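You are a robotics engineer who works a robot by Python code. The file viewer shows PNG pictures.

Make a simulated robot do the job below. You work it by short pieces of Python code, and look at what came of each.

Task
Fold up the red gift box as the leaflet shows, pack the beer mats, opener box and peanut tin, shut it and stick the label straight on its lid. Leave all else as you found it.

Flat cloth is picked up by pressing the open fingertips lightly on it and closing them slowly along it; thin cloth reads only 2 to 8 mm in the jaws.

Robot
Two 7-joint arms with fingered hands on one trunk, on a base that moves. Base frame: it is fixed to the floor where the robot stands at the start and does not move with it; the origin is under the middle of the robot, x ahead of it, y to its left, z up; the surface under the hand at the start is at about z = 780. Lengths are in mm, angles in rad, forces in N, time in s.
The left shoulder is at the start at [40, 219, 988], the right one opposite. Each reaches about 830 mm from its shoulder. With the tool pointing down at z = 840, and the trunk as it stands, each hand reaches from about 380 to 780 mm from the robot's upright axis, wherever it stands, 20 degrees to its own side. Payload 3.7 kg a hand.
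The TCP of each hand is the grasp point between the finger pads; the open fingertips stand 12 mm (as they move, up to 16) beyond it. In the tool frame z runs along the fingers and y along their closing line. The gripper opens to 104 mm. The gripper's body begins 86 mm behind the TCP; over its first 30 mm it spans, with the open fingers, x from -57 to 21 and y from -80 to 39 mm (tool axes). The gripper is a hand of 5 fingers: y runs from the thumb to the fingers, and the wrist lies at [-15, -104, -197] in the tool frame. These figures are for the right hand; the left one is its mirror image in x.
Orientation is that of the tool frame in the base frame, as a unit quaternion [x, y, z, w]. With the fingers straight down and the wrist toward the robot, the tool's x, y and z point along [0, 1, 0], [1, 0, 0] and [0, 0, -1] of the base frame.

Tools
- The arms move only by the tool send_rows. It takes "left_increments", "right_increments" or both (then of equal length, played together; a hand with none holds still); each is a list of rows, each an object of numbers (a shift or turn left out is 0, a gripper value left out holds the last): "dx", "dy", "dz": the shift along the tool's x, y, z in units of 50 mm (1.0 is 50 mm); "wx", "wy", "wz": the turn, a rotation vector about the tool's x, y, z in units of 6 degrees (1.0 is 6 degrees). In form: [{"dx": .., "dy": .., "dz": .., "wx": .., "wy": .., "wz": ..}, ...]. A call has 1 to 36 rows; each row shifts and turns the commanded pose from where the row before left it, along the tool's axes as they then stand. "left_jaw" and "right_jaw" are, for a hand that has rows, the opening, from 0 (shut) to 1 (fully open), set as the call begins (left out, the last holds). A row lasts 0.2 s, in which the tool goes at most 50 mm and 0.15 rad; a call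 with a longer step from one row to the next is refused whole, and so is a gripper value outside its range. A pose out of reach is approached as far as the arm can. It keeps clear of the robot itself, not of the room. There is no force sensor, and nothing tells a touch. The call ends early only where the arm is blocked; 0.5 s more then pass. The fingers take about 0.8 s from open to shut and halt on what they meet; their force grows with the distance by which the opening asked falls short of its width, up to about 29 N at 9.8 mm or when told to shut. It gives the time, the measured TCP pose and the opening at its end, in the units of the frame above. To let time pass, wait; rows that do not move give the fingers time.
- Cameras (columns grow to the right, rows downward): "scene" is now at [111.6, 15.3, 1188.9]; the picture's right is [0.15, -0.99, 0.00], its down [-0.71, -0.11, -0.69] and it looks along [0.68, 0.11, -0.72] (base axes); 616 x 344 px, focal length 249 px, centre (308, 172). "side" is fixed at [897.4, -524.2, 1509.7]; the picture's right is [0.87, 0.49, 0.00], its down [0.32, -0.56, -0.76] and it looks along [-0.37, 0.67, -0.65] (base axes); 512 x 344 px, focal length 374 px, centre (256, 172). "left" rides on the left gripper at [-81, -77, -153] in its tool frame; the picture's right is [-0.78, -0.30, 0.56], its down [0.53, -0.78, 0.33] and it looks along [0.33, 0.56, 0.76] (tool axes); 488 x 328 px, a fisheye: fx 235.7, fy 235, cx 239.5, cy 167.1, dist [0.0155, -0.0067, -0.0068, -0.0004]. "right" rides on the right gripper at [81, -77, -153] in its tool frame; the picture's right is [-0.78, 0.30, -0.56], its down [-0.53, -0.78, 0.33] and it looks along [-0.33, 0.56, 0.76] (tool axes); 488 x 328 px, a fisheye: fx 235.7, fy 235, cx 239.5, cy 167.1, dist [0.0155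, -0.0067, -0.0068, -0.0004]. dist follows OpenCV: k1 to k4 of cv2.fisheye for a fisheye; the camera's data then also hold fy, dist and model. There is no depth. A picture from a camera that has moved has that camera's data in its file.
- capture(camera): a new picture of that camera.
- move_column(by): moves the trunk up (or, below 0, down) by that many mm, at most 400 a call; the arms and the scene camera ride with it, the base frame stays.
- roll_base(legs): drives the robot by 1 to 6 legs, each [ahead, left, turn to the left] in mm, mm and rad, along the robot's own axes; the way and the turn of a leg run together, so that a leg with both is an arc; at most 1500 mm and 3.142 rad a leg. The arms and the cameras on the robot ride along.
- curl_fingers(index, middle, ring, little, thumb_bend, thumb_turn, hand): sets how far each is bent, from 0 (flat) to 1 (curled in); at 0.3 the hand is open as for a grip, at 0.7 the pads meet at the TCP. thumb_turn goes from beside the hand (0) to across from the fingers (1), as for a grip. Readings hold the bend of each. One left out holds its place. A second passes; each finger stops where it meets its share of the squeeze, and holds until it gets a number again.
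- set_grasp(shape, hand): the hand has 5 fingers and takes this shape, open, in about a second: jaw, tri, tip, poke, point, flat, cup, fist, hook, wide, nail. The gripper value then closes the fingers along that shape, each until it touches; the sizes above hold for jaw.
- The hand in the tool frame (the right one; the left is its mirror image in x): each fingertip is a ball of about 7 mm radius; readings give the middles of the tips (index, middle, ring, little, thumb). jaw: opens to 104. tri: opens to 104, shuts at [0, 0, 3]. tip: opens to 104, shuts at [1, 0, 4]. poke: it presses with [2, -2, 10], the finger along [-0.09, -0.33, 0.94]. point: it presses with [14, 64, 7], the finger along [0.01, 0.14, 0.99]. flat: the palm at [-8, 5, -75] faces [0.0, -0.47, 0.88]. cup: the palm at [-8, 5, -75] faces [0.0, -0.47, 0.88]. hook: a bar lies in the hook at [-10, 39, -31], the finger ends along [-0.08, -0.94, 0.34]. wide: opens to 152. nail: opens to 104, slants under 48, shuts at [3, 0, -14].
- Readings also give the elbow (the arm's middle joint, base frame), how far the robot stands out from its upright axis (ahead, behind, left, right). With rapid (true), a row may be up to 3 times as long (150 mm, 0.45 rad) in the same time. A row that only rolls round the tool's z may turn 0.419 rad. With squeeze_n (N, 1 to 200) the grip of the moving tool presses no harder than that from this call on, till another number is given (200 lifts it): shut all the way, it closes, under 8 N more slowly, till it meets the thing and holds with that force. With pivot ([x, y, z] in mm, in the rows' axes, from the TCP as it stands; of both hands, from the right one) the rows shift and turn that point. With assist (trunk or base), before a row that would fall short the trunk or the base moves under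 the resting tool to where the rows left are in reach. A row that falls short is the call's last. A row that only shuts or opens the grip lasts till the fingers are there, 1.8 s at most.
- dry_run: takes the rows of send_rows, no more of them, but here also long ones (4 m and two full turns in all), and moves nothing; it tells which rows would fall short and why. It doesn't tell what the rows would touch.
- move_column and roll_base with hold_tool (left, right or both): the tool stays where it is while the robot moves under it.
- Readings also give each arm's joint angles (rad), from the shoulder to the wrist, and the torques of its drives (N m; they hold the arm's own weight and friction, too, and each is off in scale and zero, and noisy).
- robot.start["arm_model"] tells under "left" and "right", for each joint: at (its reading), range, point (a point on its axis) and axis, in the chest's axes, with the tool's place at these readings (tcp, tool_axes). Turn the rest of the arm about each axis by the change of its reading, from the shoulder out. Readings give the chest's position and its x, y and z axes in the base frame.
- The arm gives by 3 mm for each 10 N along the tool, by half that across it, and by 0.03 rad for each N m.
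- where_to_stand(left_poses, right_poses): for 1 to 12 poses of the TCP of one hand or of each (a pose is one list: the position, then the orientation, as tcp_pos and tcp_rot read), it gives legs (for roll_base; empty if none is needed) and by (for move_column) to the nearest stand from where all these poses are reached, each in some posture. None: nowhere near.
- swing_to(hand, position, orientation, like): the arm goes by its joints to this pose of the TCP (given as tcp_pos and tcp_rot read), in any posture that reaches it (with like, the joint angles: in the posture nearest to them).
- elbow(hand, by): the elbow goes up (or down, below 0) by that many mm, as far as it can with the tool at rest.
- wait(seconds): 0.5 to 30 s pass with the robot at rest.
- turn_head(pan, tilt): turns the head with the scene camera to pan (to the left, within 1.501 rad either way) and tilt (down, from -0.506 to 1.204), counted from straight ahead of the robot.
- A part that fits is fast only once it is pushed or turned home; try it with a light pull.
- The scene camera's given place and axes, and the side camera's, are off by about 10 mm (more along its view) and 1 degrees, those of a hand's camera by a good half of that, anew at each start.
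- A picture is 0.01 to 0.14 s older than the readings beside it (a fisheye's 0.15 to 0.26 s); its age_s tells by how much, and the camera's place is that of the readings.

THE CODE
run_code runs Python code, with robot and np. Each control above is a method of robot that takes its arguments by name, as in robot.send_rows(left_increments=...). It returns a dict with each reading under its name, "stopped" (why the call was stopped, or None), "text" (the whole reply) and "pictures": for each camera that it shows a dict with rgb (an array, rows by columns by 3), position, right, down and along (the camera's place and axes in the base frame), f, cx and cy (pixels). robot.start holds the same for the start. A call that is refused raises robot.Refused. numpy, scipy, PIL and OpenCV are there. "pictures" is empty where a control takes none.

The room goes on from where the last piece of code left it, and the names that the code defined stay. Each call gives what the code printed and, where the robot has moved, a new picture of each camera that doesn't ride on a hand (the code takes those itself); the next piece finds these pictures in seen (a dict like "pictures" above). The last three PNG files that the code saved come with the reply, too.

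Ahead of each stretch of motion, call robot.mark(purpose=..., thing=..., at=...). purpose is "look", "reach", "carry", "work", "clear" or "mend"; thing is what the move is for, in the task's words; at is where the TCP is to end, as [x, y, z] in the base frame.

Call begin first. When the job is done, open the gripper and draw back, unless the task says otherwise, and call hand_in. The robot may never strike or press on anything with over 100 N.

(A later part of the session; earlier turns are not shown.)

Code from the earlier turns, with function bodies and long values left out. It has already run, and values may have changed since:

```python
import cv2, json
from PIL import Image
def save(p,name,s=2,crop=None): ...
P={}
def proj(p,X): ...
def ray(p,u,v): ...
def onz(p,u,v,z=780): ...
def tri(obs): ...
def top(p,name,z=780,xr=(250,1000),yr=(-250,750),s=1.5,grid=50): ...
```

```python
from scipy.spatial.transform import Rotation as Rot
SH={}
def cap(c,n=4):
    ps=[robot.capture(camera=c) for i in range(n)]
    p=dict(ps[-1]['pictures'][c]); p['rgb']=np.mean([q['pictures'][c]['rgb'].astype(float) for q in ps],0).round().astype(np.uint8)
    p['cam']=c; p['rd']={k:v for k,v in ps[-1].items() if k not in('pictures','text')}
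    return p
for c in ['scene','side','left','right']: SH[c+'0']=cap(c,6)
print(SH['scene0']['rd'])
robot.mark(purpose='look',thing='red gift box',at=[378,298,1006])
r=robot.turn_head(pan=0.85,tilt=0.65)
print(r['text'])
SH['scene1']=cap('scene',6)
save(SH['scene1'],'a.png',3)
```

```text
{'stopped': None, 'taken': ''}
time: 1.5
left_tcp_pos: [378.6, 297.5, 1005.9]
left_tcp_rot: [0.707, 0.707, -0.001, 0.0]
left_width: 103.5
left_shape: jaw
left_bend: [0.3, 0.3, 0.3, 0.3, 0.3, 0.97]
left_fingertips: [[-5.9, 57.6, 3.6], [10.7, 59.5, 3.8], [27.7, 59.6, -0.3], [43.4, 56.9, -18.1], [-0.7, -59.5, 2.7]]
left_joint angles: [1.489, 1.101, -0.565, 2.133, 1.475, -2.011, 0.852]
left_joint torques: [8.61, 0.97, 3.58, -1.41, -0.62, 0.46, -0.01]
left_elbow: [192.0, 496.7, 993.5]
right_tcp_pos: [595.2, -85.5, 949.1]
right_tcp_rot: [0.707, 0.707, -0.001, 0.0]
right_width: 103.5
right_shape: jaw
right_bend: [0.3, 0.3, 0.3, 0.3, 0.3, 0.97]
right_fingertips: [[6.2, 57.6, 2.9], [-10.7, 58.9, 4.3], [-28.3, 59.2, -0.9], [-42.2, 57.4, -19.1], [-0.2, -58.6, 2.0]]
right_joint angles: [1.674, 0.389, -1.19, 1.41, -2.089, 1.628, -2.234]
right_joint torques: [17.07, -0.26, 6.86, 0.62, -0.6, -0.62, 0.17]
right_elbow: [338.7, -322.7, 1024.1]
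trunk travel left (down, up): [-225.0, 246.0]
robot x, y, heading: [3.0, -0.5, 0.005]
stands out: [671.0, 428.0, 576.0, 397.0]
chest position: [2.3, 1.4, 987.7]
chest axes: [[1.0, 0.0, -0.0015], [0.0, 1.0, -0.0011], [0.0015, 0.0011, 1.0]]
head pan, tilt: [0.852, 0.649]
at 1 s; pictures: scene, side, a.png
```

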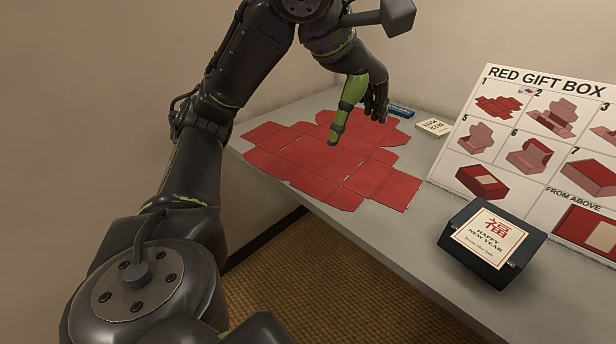

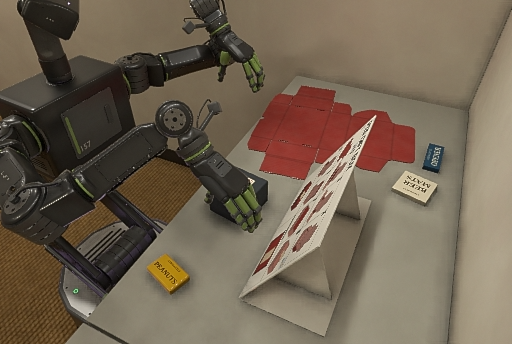

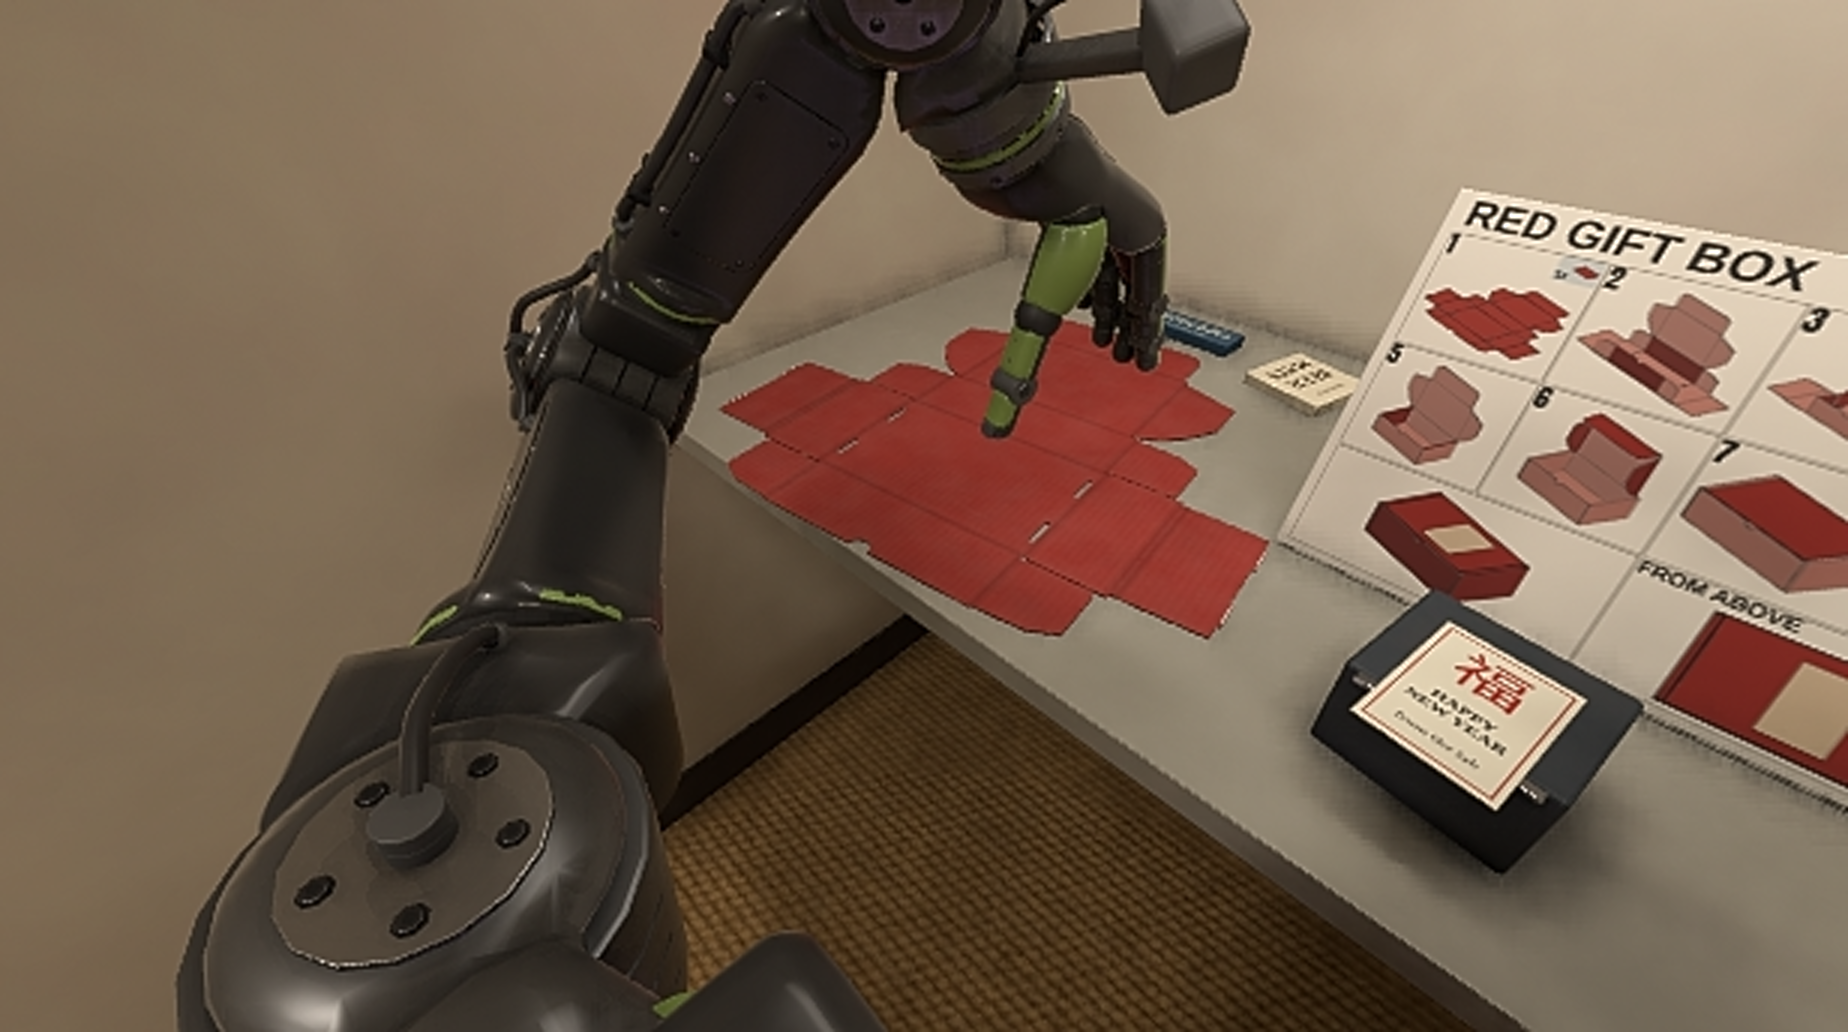

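```python
RD0={k:v for k,v in robot.start.items() if k not in('pictures','text')}
RD={k:v for k,v in r.items() if k not in('pictures','text')}
for c in ['scene','side','left','right']: SH[c+'0']['rd']=RD0
SH['scene1']['rd']=RD
def zoom(p,name,crop,s=6,step=10,pts=None,gam=1.0):
    im=p['rgb'][crop[1]:crop[3],crop[0]:crop[2]]
    if gam!=1: im=(255*(im/255.)**gam).astype(np.uint8)
    im=cv2.resize(im,None,fx=s,fy=s,interpolation=cv2.INTER_CUBIC).copy()
    f=lambda u,o:int(round((u-o+0.5)*s-0.5))
    if step:
      for u in range(int(np.ceil(crop[0]/step))*step,crop[2],step):
        for v in range(int(np.ceil(crop[1]/step))*step,crop[3],step):
            cv2.circle(im,(f(u,crop[0]),f(v,crop[1])),1,(0,255,255),-1)
      for u in range(int(np.ceil(crop[0]/step))*step,crop[2],step): cv2.putText(im,str(u),(f(u,crop[0])-12,12),0,0.4,(0,255,255),1)
      for v in range(int(np.ceil(crop[1]/step))*step,crop[3],step): cv2.putText(im,str(v),(0,f(v,crop[1])+4),0,0.4,(0,255,255),1)
    if pts is not None:
        for q in pts: cv2.drawMarker(im,(f(q[0],crop[0]),f(q[1],crop[1])),(0,255,0),cv2.MARKER_CROSS,9,1)
    if name: Image.fromarray(im).save(name)
    return im
zoom(SH['scene0'],'a.png',(0,50,360,210),5)
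zoom(SH['scene1'],'b.png',(220,50,560,300),5)
zoom(SH['side0'],'c.png',(200,50,460,220),7)
```

```text
at 1 s; pictures: a.png, b.png, c.png
```

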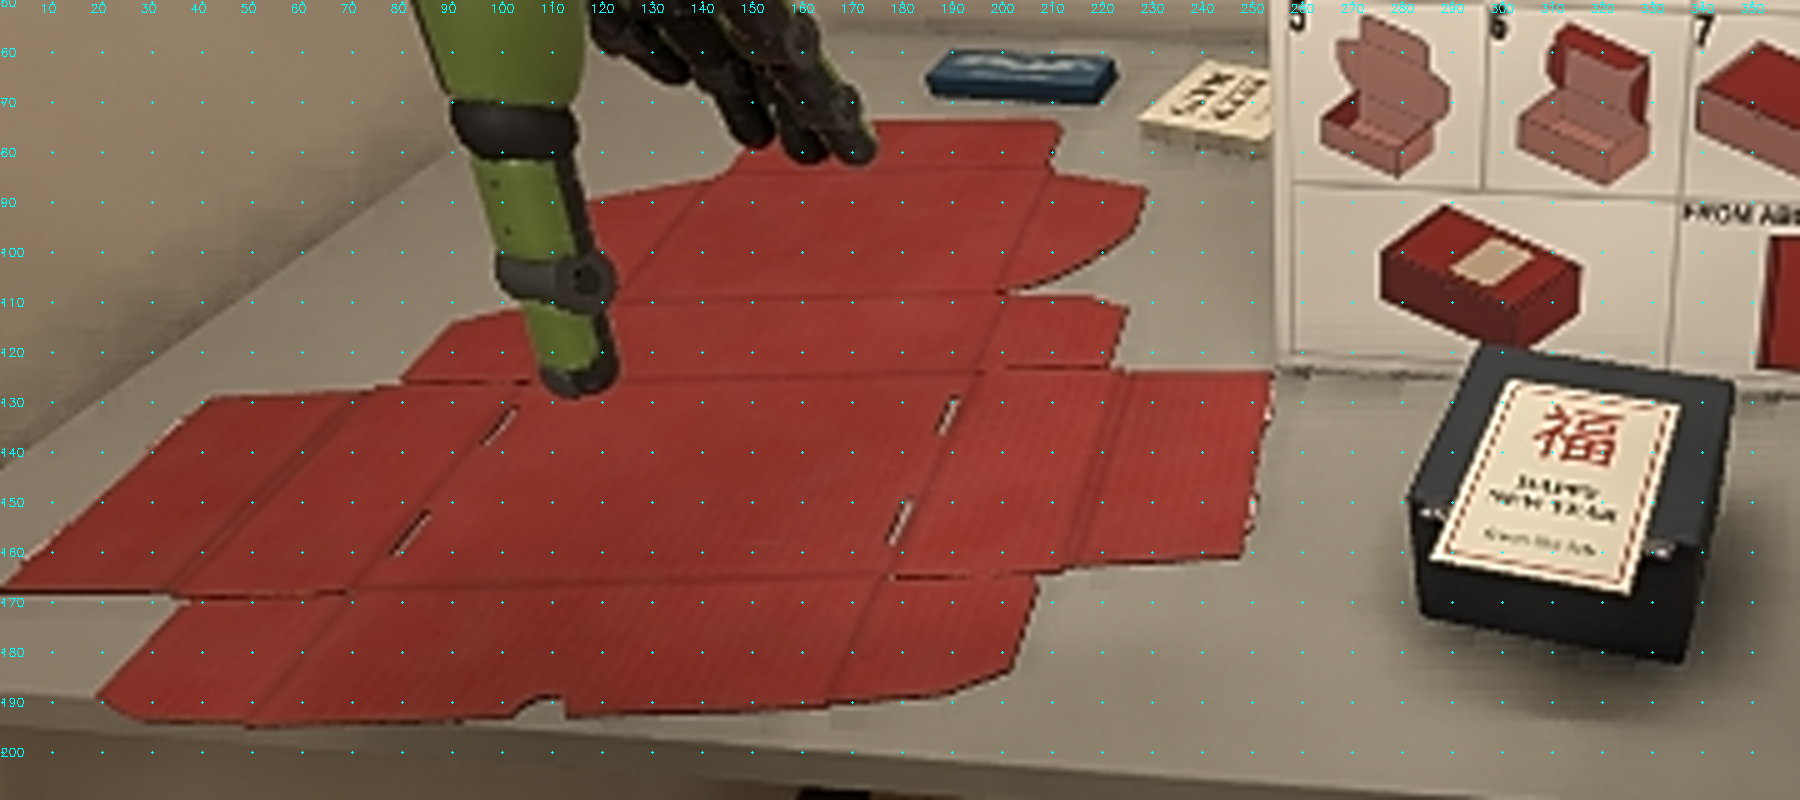

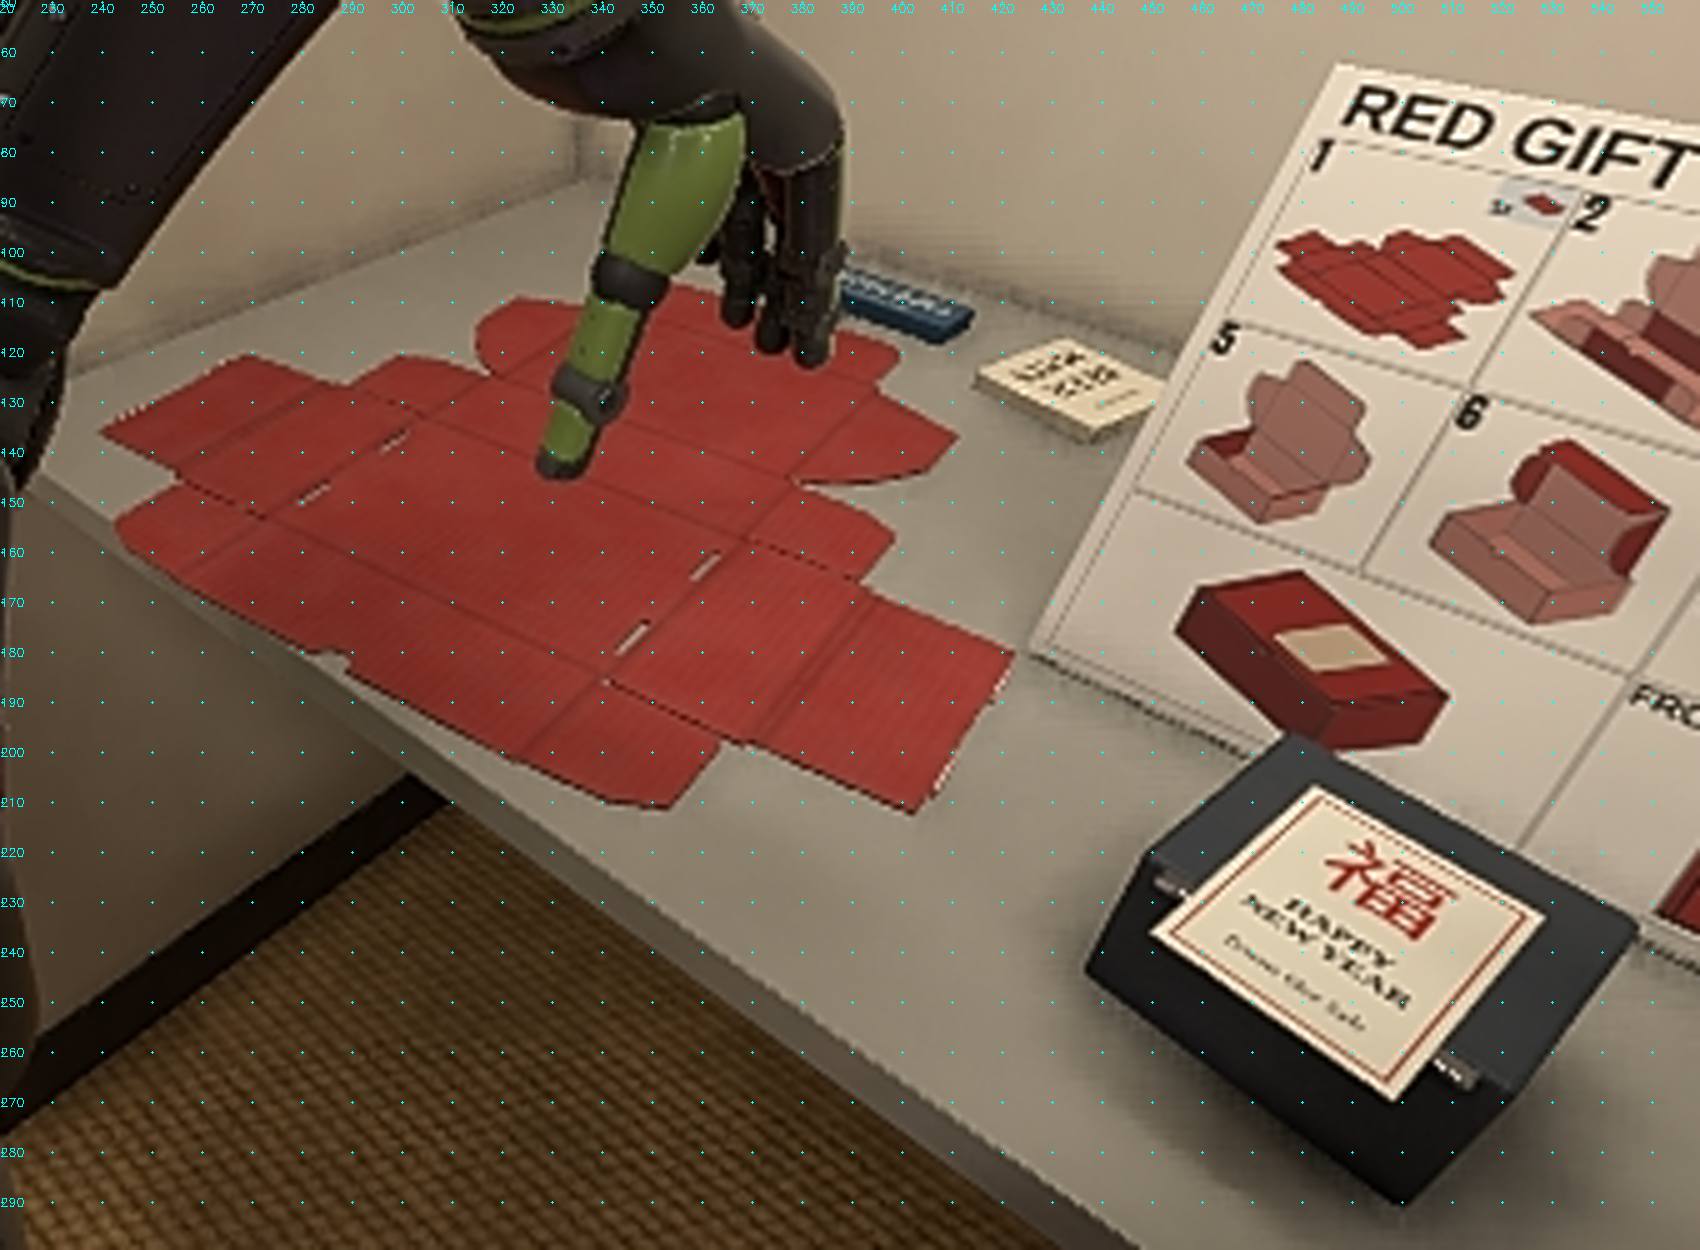

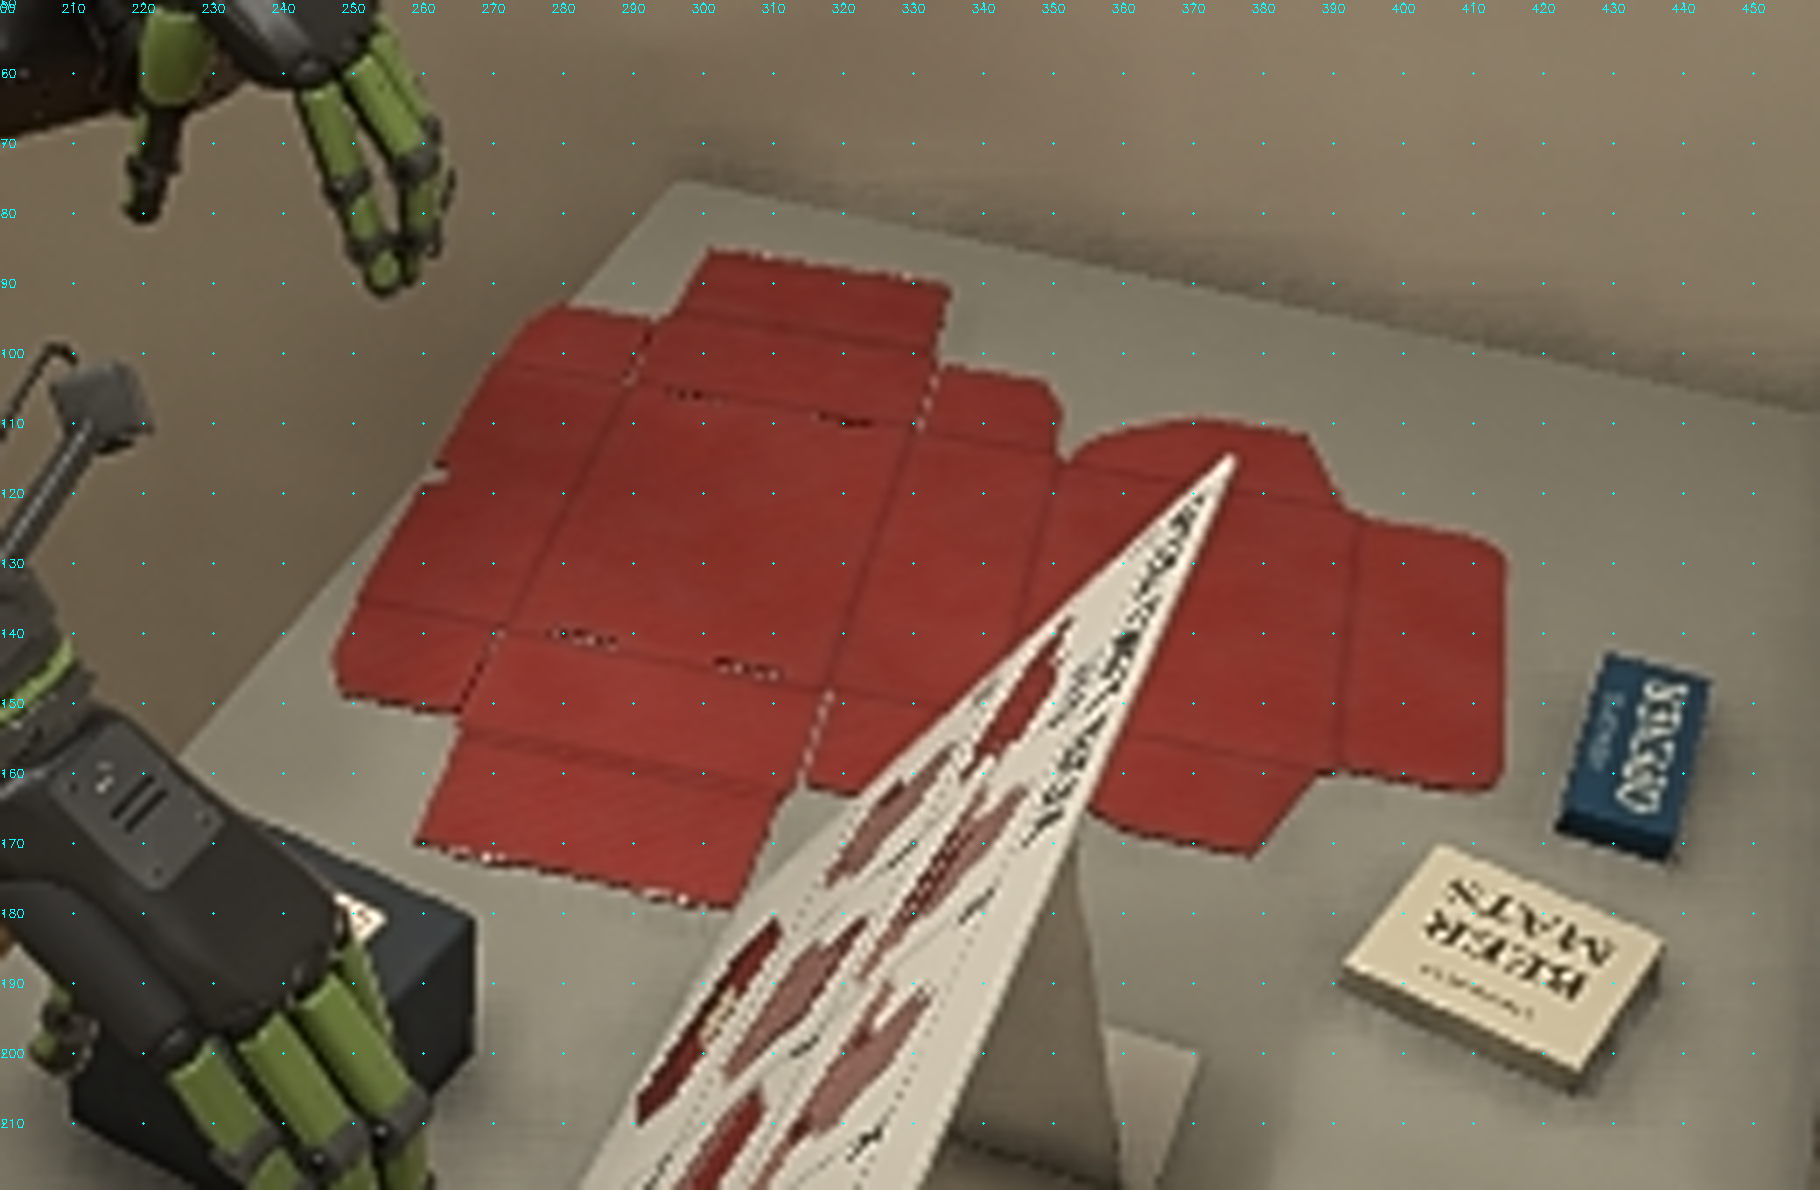

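```python
zoom(SH['left0'],'a.png',(120,30,460,328),5,gam=0.8)
zoom(SH['right0'],'b.png',(0,50,400,328),4,gam=0.8)
zoom(SH['scene0'],'c.png',(270,70,560,240),6,gam=0.8)
```

```text
at 1 s; pictures: a.png, b.png, c.png
```

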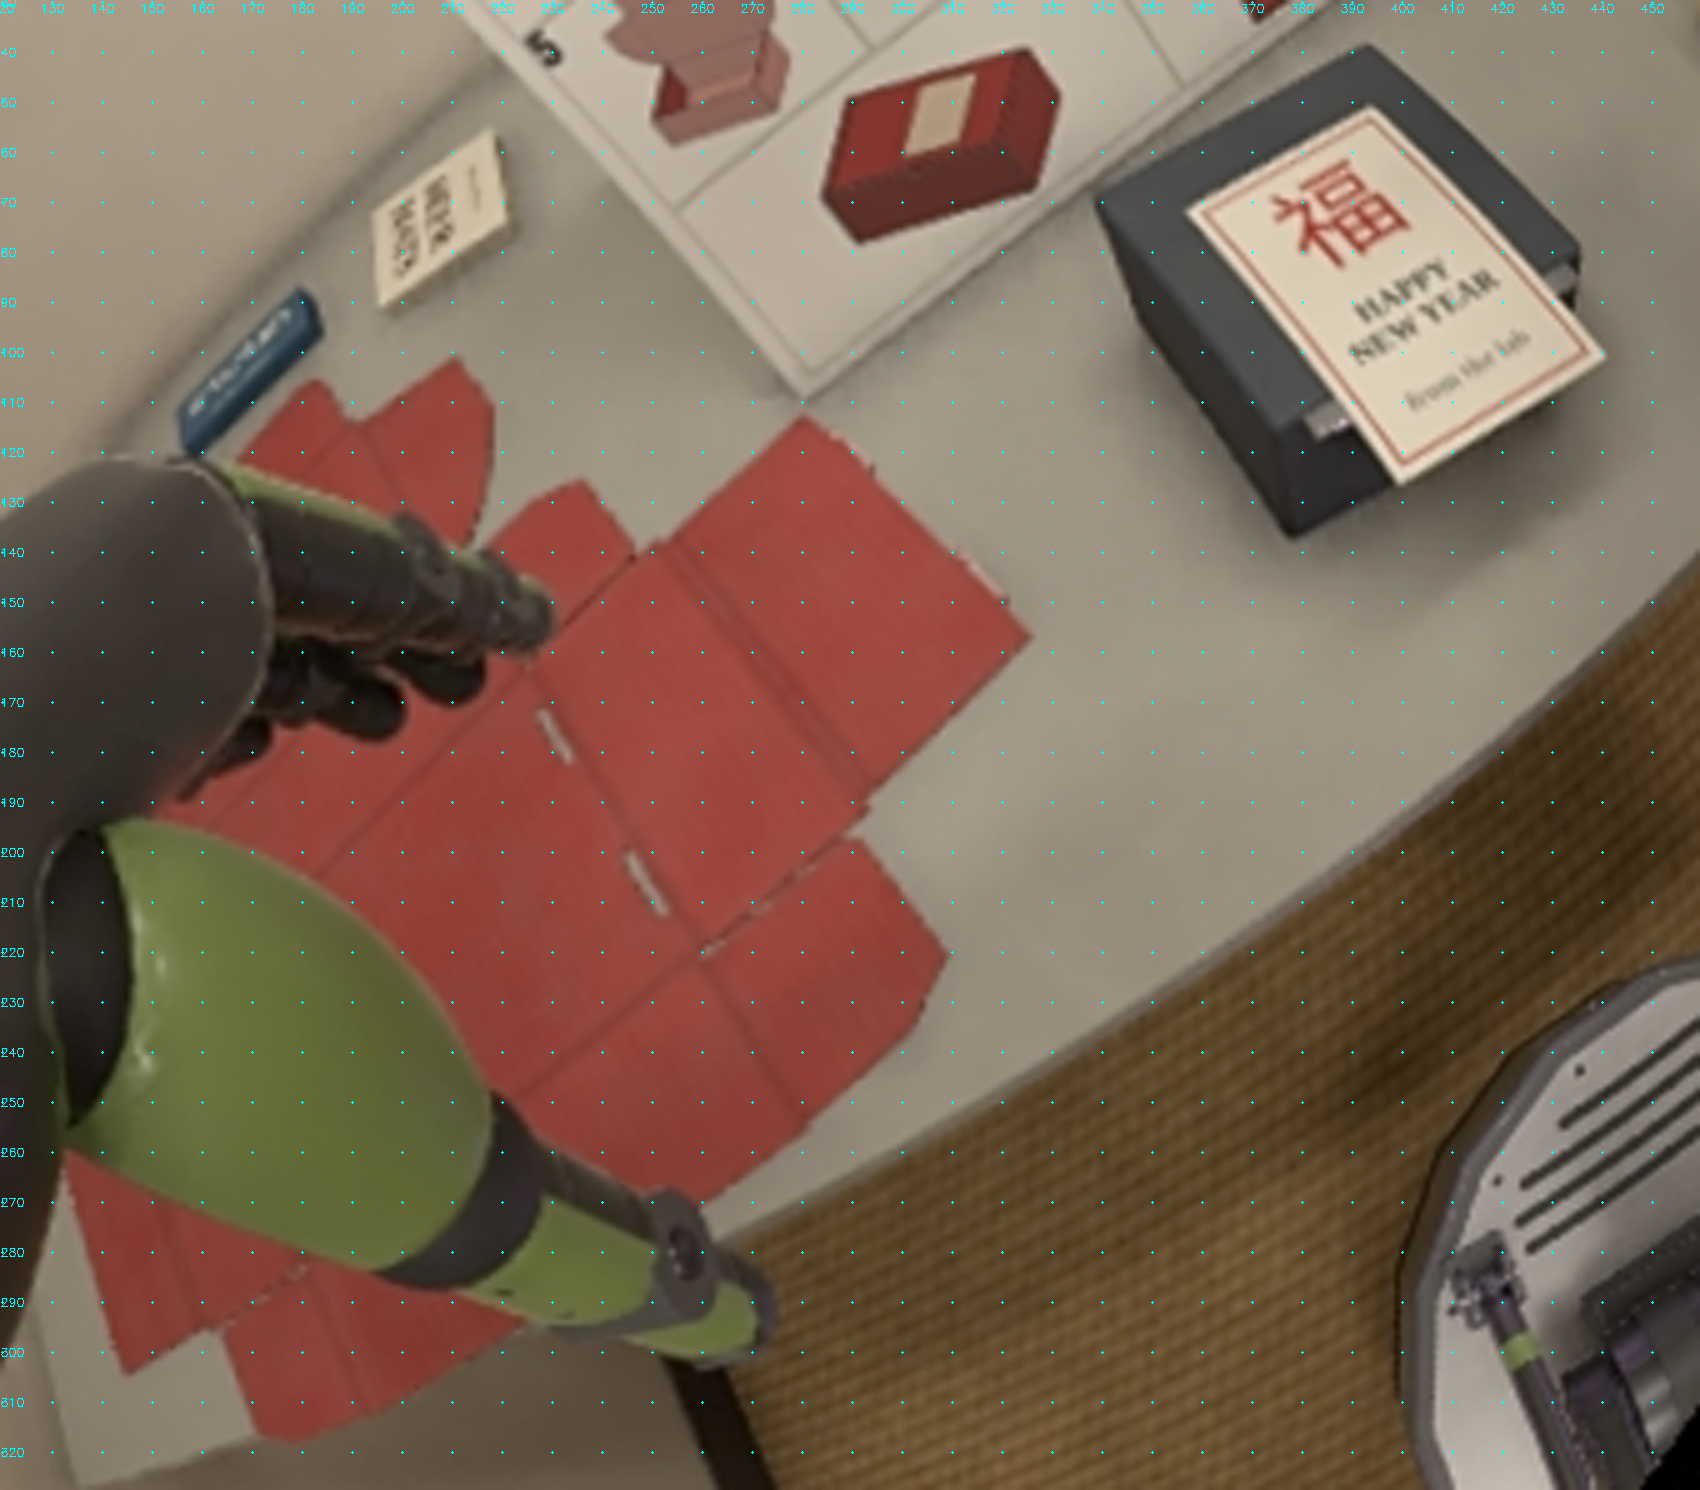

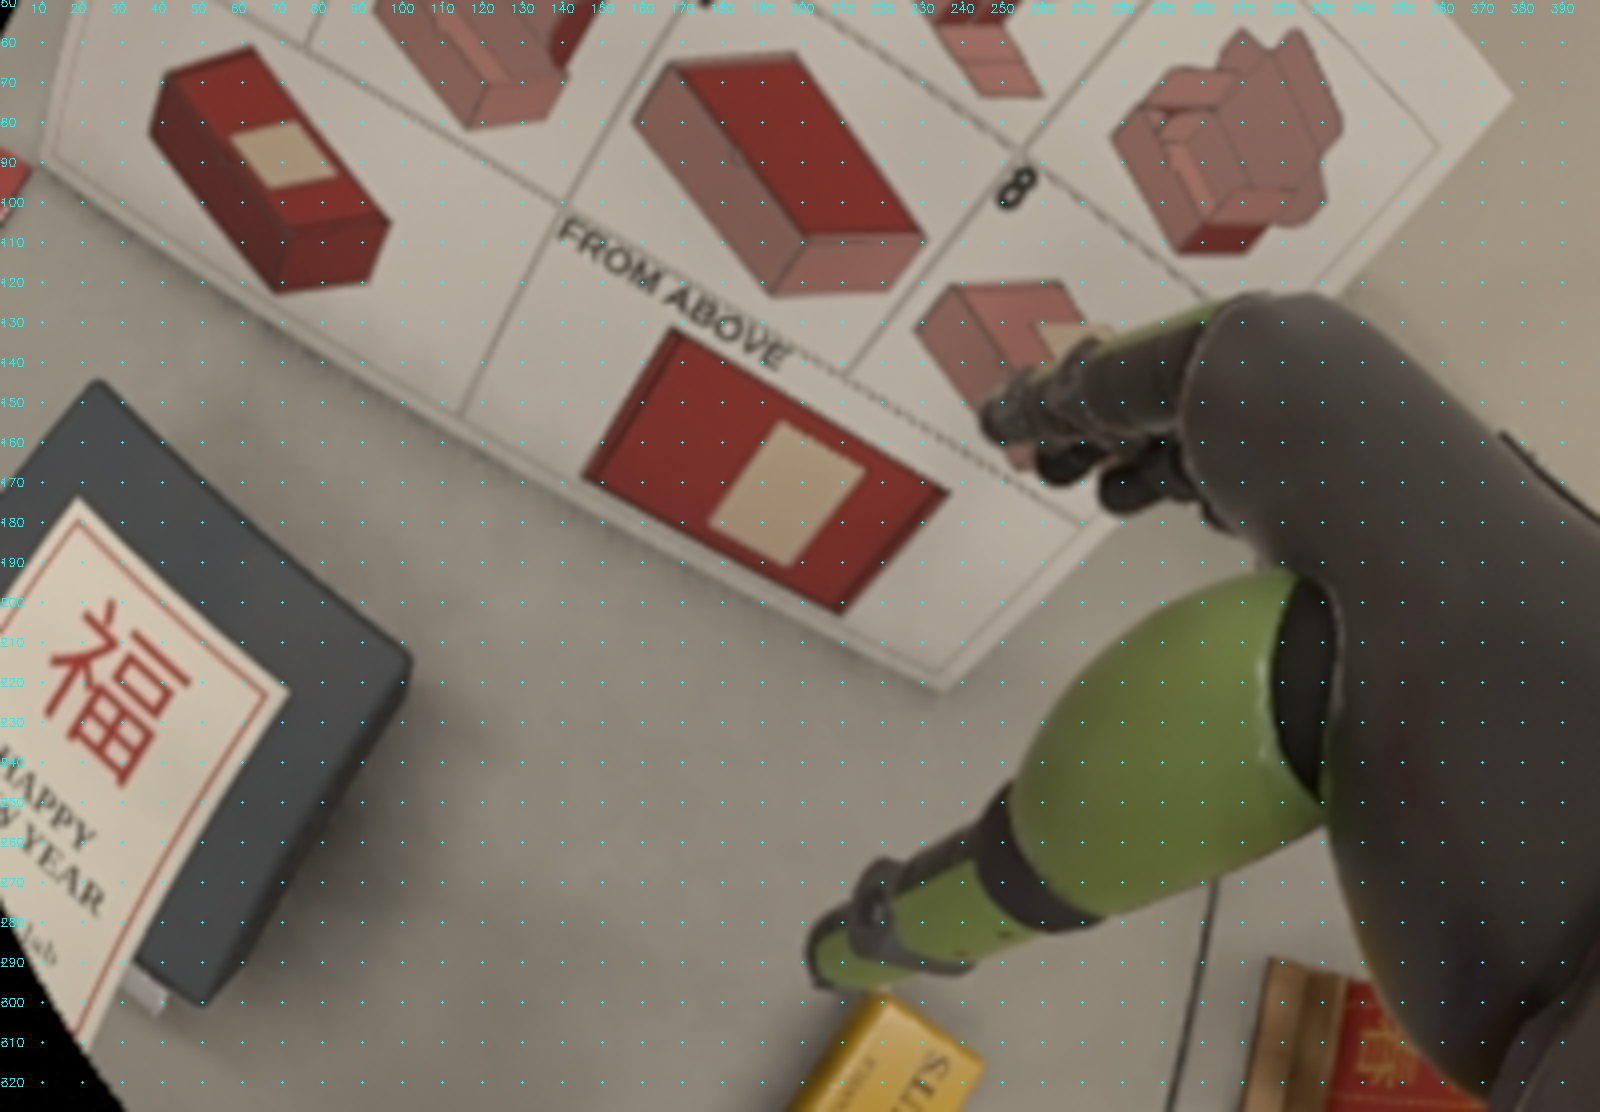

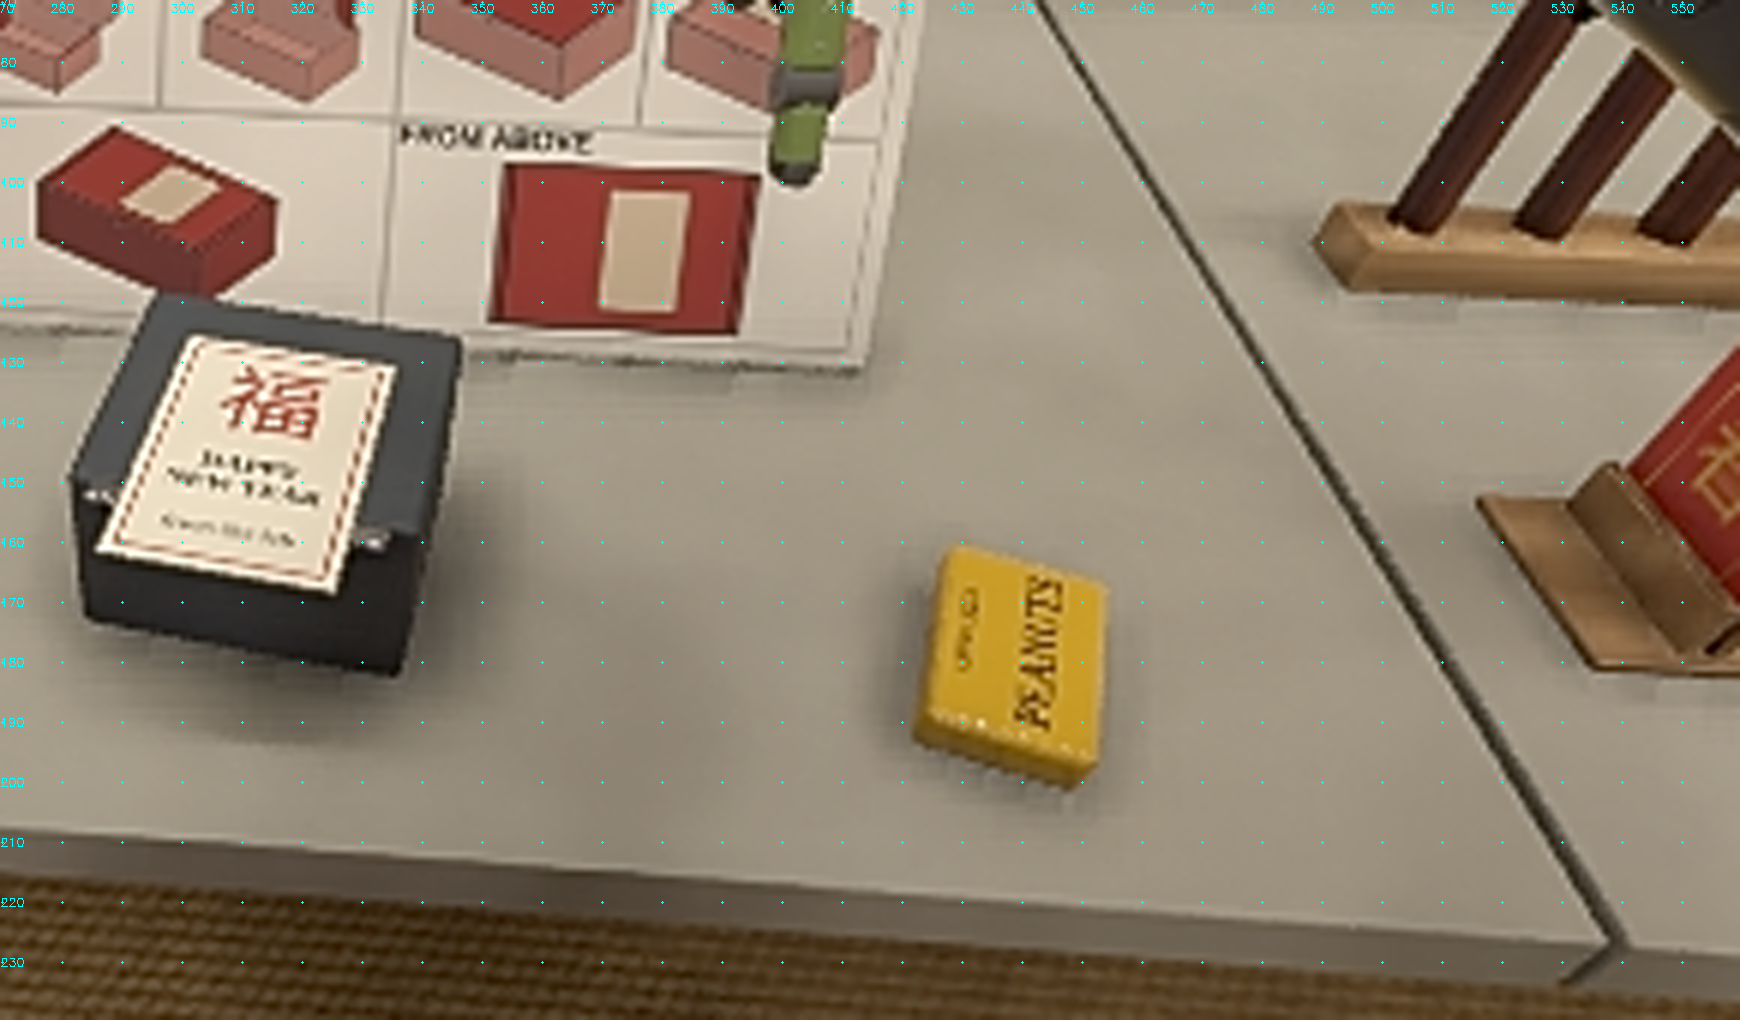

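```python
from scipy.optimize import least_squares
OBS=[]
def add(sh,org,s,**kw):
    for k,(a,b) in kw.items(): OBS.append((sh,k,(a+0.5)/s-0.5+org[0],(b+0.5)/s-0.5+org[1]))
add('scene0',(0,50),5,RIb=(1274,373),RIf=(1242,557),LIf=(2,589),LIb=(210,398),RDu=(1147,187),RBE=(1130,310),RFE=(1013,668),sRb=(948,414),sRf=(901,521),sLb=(500,426),sLf=(411,534),lTL=(1507,380),lTR=(1680,405),lBR=(1630,595),lBL=(1430,557),fBL=(1278,368),mNL=(1141,117),T_left_4=(577,370),T_left_0=(857,148))
add('scene1',(220,50),5,RIb=(1015,652),RIf=(914,813),LIf=(100,432),LIb=(250,354),RDu=(958,436),RBE=(895,537),RFE=(670,807),sRb=(706,565),sRf=(633,638),sLb=(394,441),sLf=(315,494),lTL=(1314,785),lTR=(1546,916),lBR=(1396,1102),lBL=(1150,932),fBL=(1030,652),fTL=(1337,63),mNL=(975,376),mNR=(1090,430),mFL=(1062,337),T_left_4=(562,458),T_left_0=(811,351))
add('side0',(200,50),7,RIf=(414,843),LIf=(710,250),LIb=(950,288),RDu=(1252,857),RFE=(338,694),sRf=(585,637),sRb=(748,669),sLf=(690,395),sLb=(845,419),fTL=(1232,453),mNL=(1440,845),mNR=(1342,963),mFR=(1580,1069),mFL=(1665,942),lTL=(386,917),T_left_4=(143,205),tFL=(678,180))
add('left0',(120,30),5,RIb=(804,413),RIf=(1032,636),LIf=(127,1375),RDu=(457,358),RBE=(581,479),RFE=(948,956),sRb=(555,736),sRf=(646,883),lTL=(1185,211),lTR=(1372,105),lBR=(1608,353),lBL=(1400,485),fBL=(806,398),mNL=(380,306),mNR=(508,217),mFR=(492,127),mFL=(372,212),T_left_4=(738,1325),T_left_0=(522,622),tFL=(80,1487))
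add('right0',(0,50),4,lTL=(77,496),lTR=(290,692),fBR=(943,695),fTR=(1515,96),fBL=(36,168),aTL=(673,326),aTR=(951,492),aBR=(840,615),aBL=(581,476),T_right_4=(838,958),T_right_0=(1005,420))
add('scene0',(270,70),6,aTL=(505,163),aTR=(761,175),aBR=(738,334),aBL=(488,321),fBR=(863,368),T_right_4=(795,165))
add('side0',(0,0),3.5,fBR=(836,1040),fTR=(1118,860),T_right_4=(727,700))
CAMS=['scene','side','left','right']
CAL={c:np.zeros(6) for c in CAMS}
def corr(p,cal=None):
    c=(CAL if cal is None else cal)[p['cam']]
    M=np.stack([p['right'],p['down'],p['along']],1)
    U,_,Vt=np.linalg.svd(M);M=U@Vt
    M2=M@Rot.from_rotvec(c[3:]).as_matrix()
    q=dict(p);q['position']=p['position']+M@c[:3];q['right'],q['down'],q['along']=M2.T
    return q
def pose(rd,h): return np.array(rd[h+'_tcp_pos'],float),Rot.from_quat(rd[h+'_tcp_rot']).as_matrix()
def tips(rd,h):
    t,R=pose(rd,h); return t+np.array(rd[h+'_fingertips'])@R.T
FLAT=set('RIb RIf LIf LIb RDu RBE RFE sRb sRf sLb sLf'.split())
def BA(flat=0.7,verbose=True):
    names=sorted({o[1] for o in OBS if not o[1].startswith('T_')})
    X0=[]
    for n in names:
        ob=[(corr(SH[o[0]]),o[2],o[3]) for o in OBS if o[1]==n]
        X0.append(onz(*ob[0],782) if n in FLAT or len(ob)<2 else tri(ob)[0])
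    x0=np.concatenate([np.concatenate([CAL[c] for c in CAMS]),[782],np.ravel(X0)])
    def res(x,det=False):
        cal={c:x[6*i:6*i+6] for i,c in enumerate(CAMS)};zt=x[24];X=dict(zip(names,x[25:].reshape(-1,3)))
        cs={s:corr(SH[s],cal) for s in {o[0] for o in OBS}};r=[]
        for s,n,u,v in OBS:
            if n.startswith('T_'):
                _,h,i=n.split('_');Q=tips(SH[s]['rd'],h)[int(i)]
                sig=0.4+1.5*cs[s]['f']/np.linalg.norm(Q-cs[s]['position'])
            else: Q=X[n];sig=0.5
            e=(proj(cs[s],Q)-[u,v]);r+=list(e/sig)
            if det and np.linalg.norm(e)>1.0: print(s,n,np.round(e,1))
        for c in CAMS:
            k=0.6 if c in('left','right') else 1
            r+=list(cal[c][:3]/(np.array([6,6,10])*k))+list(cal[c][3:]/(0.012*k))
        r.append((zt-782)/3)
        for n in names:
            if n in FLAT: r.append((X[n][2]-zt)/flat)
            if n[0]=='t': r.append((X[n][2]-zt+2)/1)
        return np.array(r)
    s=least_squares(res,x0,x_scale='jac',loss='soft_l1');x=s.x
    for i,c in enumerate(CAMS): CAL[c]=x[6*i:6*i+6]
    PT=dict(zip(names,x[25:].reshape(-1,3)))
    if verbose:
        res(x,True);print('cost',s.cost,'zt',x[24])
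        for c in CAMS: print(c,np.round(CAL[c][:3],1),np.round(np.degrees(CAL[c][3:]),2))
        for n in names: print(n,np.round(PT[n],1))
    return PT
PT=BA(flat=5)
```

```text
scene0 T_left_4 [ 1.2 -0.5]
scene0 T_left_0 [-1.2  0. ]
scene1 mNL [ 0.7 -0.9]
left0 T_left_4 [-1.7 -2.8]
left0 T_left_0 [0.4 1. ]
right0 T_right_4 [ 2.8 -1.6]
right0 T_right_0 [-0.7  2.2]
cost 25.16662979606197 zt 781.2723832458681
scene [-9.8  4.6 -5.1] [-1.06  0.16  0.17]
side [ 0.9  1.5 -3.8] [-0.57  0.16  0.1 ]
left [ 1.8 -3.2 14.4] [-0.59 -0.05  0.33]
right [ 1.2 -3.4  5.8] [ 0.29 -0.12  0.21]
LIb [521.9 799.2 782. ]
LIf [384.4 772.  781.4]
RBE [678.7 353.3 778.3]
RDu [807.1 389.5 781.5]
RFE [409.1 299.6 781.4]
RIb [631.1 251.8 779.7]
RIf [490.4 224.3 780.3]
aBL [654.6  -7.9 794.5]
aBR [ 661.6 -115.1  794.3]
aTL [689.2  -6.5 851.5]
aTR [ 696.1 -114.1  851.4]
fBL [629.7 246.2 785.6]
fBR [ 657.3 -170.1  786.8]
fTL [ 779.5  257.  1046. ]
fTR [ 808.1 -162.5 1047.7]
lBL [429.9 115.9 855.1]
lBR [424.2  38.4 853.9]
lTL [544.5 105.4 854.9]
lTR [537.6  28.8 855.2]
mFL [968.7 403.6 794.4]
mFR [952.  309.2 794.8]
mNL [875.9 417.9 794.4]
mNR [857.9 325.9 794.5]
sLb [524.  632.8 781.6]
sLf [443.4 613.5 783.7]
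sRb [566.6 406.7 782.6]
sRf [488.5 392.2 781.1]
tFL [328.8 849.  779.2]
at 1 s; pictures: none, as the robot has not moved
```

```python
PT=BA(flat=0.5,verbose=False)
for c in CAMS: print(c,np.round(CAL[c][:3],1),np.round(np.degrees(CAL[c][3:]),2))
for n in PT: print(n,np.round(PT[n],1),end='; ')
C0=(PT['sLb']+PT['sLf']+PT['sRb']+PT['sRf'])/4
d=PT['LIf']-PT['RIf']; TH0=np.arctan2(-d[0],d[1]); print('\n',C0,np.degrees(TH0))
def boxF(c,th,z=780): 
    R=Rot.from_euler('z',th).as_matrix(); return np.array([c[0],c[1],z]),R
def topB(p,name,F,z=2,ur=(-200,480),vr=(-320,360),s=2,grid=20,gam=1,lines=None):
    o,R=F
    us=ur[1]-np.arange(int((ur[1]-ur[0])*s))/s; vs=vr[1]-np.arange(int((vr[1]-vr[0])*s))/s
    U,V=np.meshgrid(us,vs,indexing='ij')
    uv=proj(corr(p),o+np.stack([U,V,np.full_like(U,z)],-1)@R.T).astype(np.float32)
    im=cv2.remap(p['rgb'],uv[...,0],uv[...,1],cv2.INTER_CUBIC).copy()
    if gam!=1: im=(255*(im/255.)**gam).astype(np.uint8)
    if grid:
        U_=range(int(np.ceil(ur[0]/grid))*grid,ur[1],grid);V_=range(int(np.ceil(vr[0]/grid))*grid,vr[1],grid)
        for u in U_:
            cv2.putText(im,str(u),(0,int((ur[1]-u)*s)+4),0,0.4,(0,255,255),1)
            for v in V_: cv2.circle(im,(int((vr[1]-v)*s),int((ur[1]-u)*s)),1,(0,255,255),-1)
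        for v in V_: cv2.putText(im,str(v),(int((vr[1]-v)*s)-12,12),0,0.35,(0,255,255),1)
    if name: Image.fromarray(im).save(name)
    return im
F0=boxF(C0,TH0)
topB(SH['scene0'],'a.png',F0);topB(SH['side0'],'b.png',F0);topB(SH['left0'],'c.png',F0)
s0=corr(SH['scene0']);s1=corr(SH['scene1'])
print('wall floor',onz(s1,220+450/5,50+810/5,0),onz(s1,220+2/5,50+1130/5,0),onz(s0,520/3,628/3,0),onz(s0,305/3,1030/3,0))
sd=corr(SH['side0'])
for q in [(1040,265),(1640,385),(1570,1200),(300,1120)]: print(onz(sd,q[0]/3.5,q[1]/3.5,780))
```

```text
scene [-10.    4.5  -5. ] [-1.08  0.18  0.16]
side [ 0.7  1.  -4.4] [-0.6   0.18  0.17]
left [ 1.7 -3.2 14.5] [-0.59 -0.02  0.35]
right [ 1.2 -3.4  5.7] [ 0.27 -0.12  0.2 ]
LIb [522.6 800.1 781.1]; LIf [384.7 772.2 781.1]; RBE [675.3 351.6 781. ]; RDu [807.6 389.5 781.1]; RFE [409.2 299.6 781.1]; RIb [629.6 251.3 781.1]; RIf [490.  224.1 781. ]; aBL [654.5  -7.9 794.5]; aBR [ 661.4 -115.1  794.4]; aTL [689.   -6.5 851.5]; aTR [ 695.9 -114.1  851.5]; fBL [629.6 246.1 785.6]; fBR [ 657.1 -170.2  786.7]; fTL [ 779.9  257.1 1045.9]; fTR [ 808.1 -162.6 1047.6]; lBL [429.8 115.9 855.1]; lBR [424.1  38.4 854. ]; lTL [544.5 105.4 855. ]; lTR [537.4  28.8 855.3]; mFL [969.4 403.5 793.9]; mFR [952.5 309.  794.2]; mNL [876.4 417.9 793.8]; mNR [858.3 325.7 794.2]; sLb [524.5 633.1 781.1]; sLf [444.7 616.  781.3]; sRb [567.4 407.4 781.2]; sRf [488.5 392.1 781.1]; tFL [329.3 849.2 779. ]; 
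 [506.2835112  512.14361745 781.16526847] 10.87486740570325
wall floor [812.6529854  893.75554554   0.        ] [179.52121354 871.15221165   0.        ] [786.34967037 903.31546217   0.        ] [149.35538711 858.87523021   0.        ]
[335.32871823 844.89918742 780.        ]
[1003.93807156  901.16839297  780.        ]
[1065.85322496  -51.24968753  780.        ]
[ 408.5208268  -363.95895819  780.        ]
at 1 s; pictures: a.png, b.png, c.png
```

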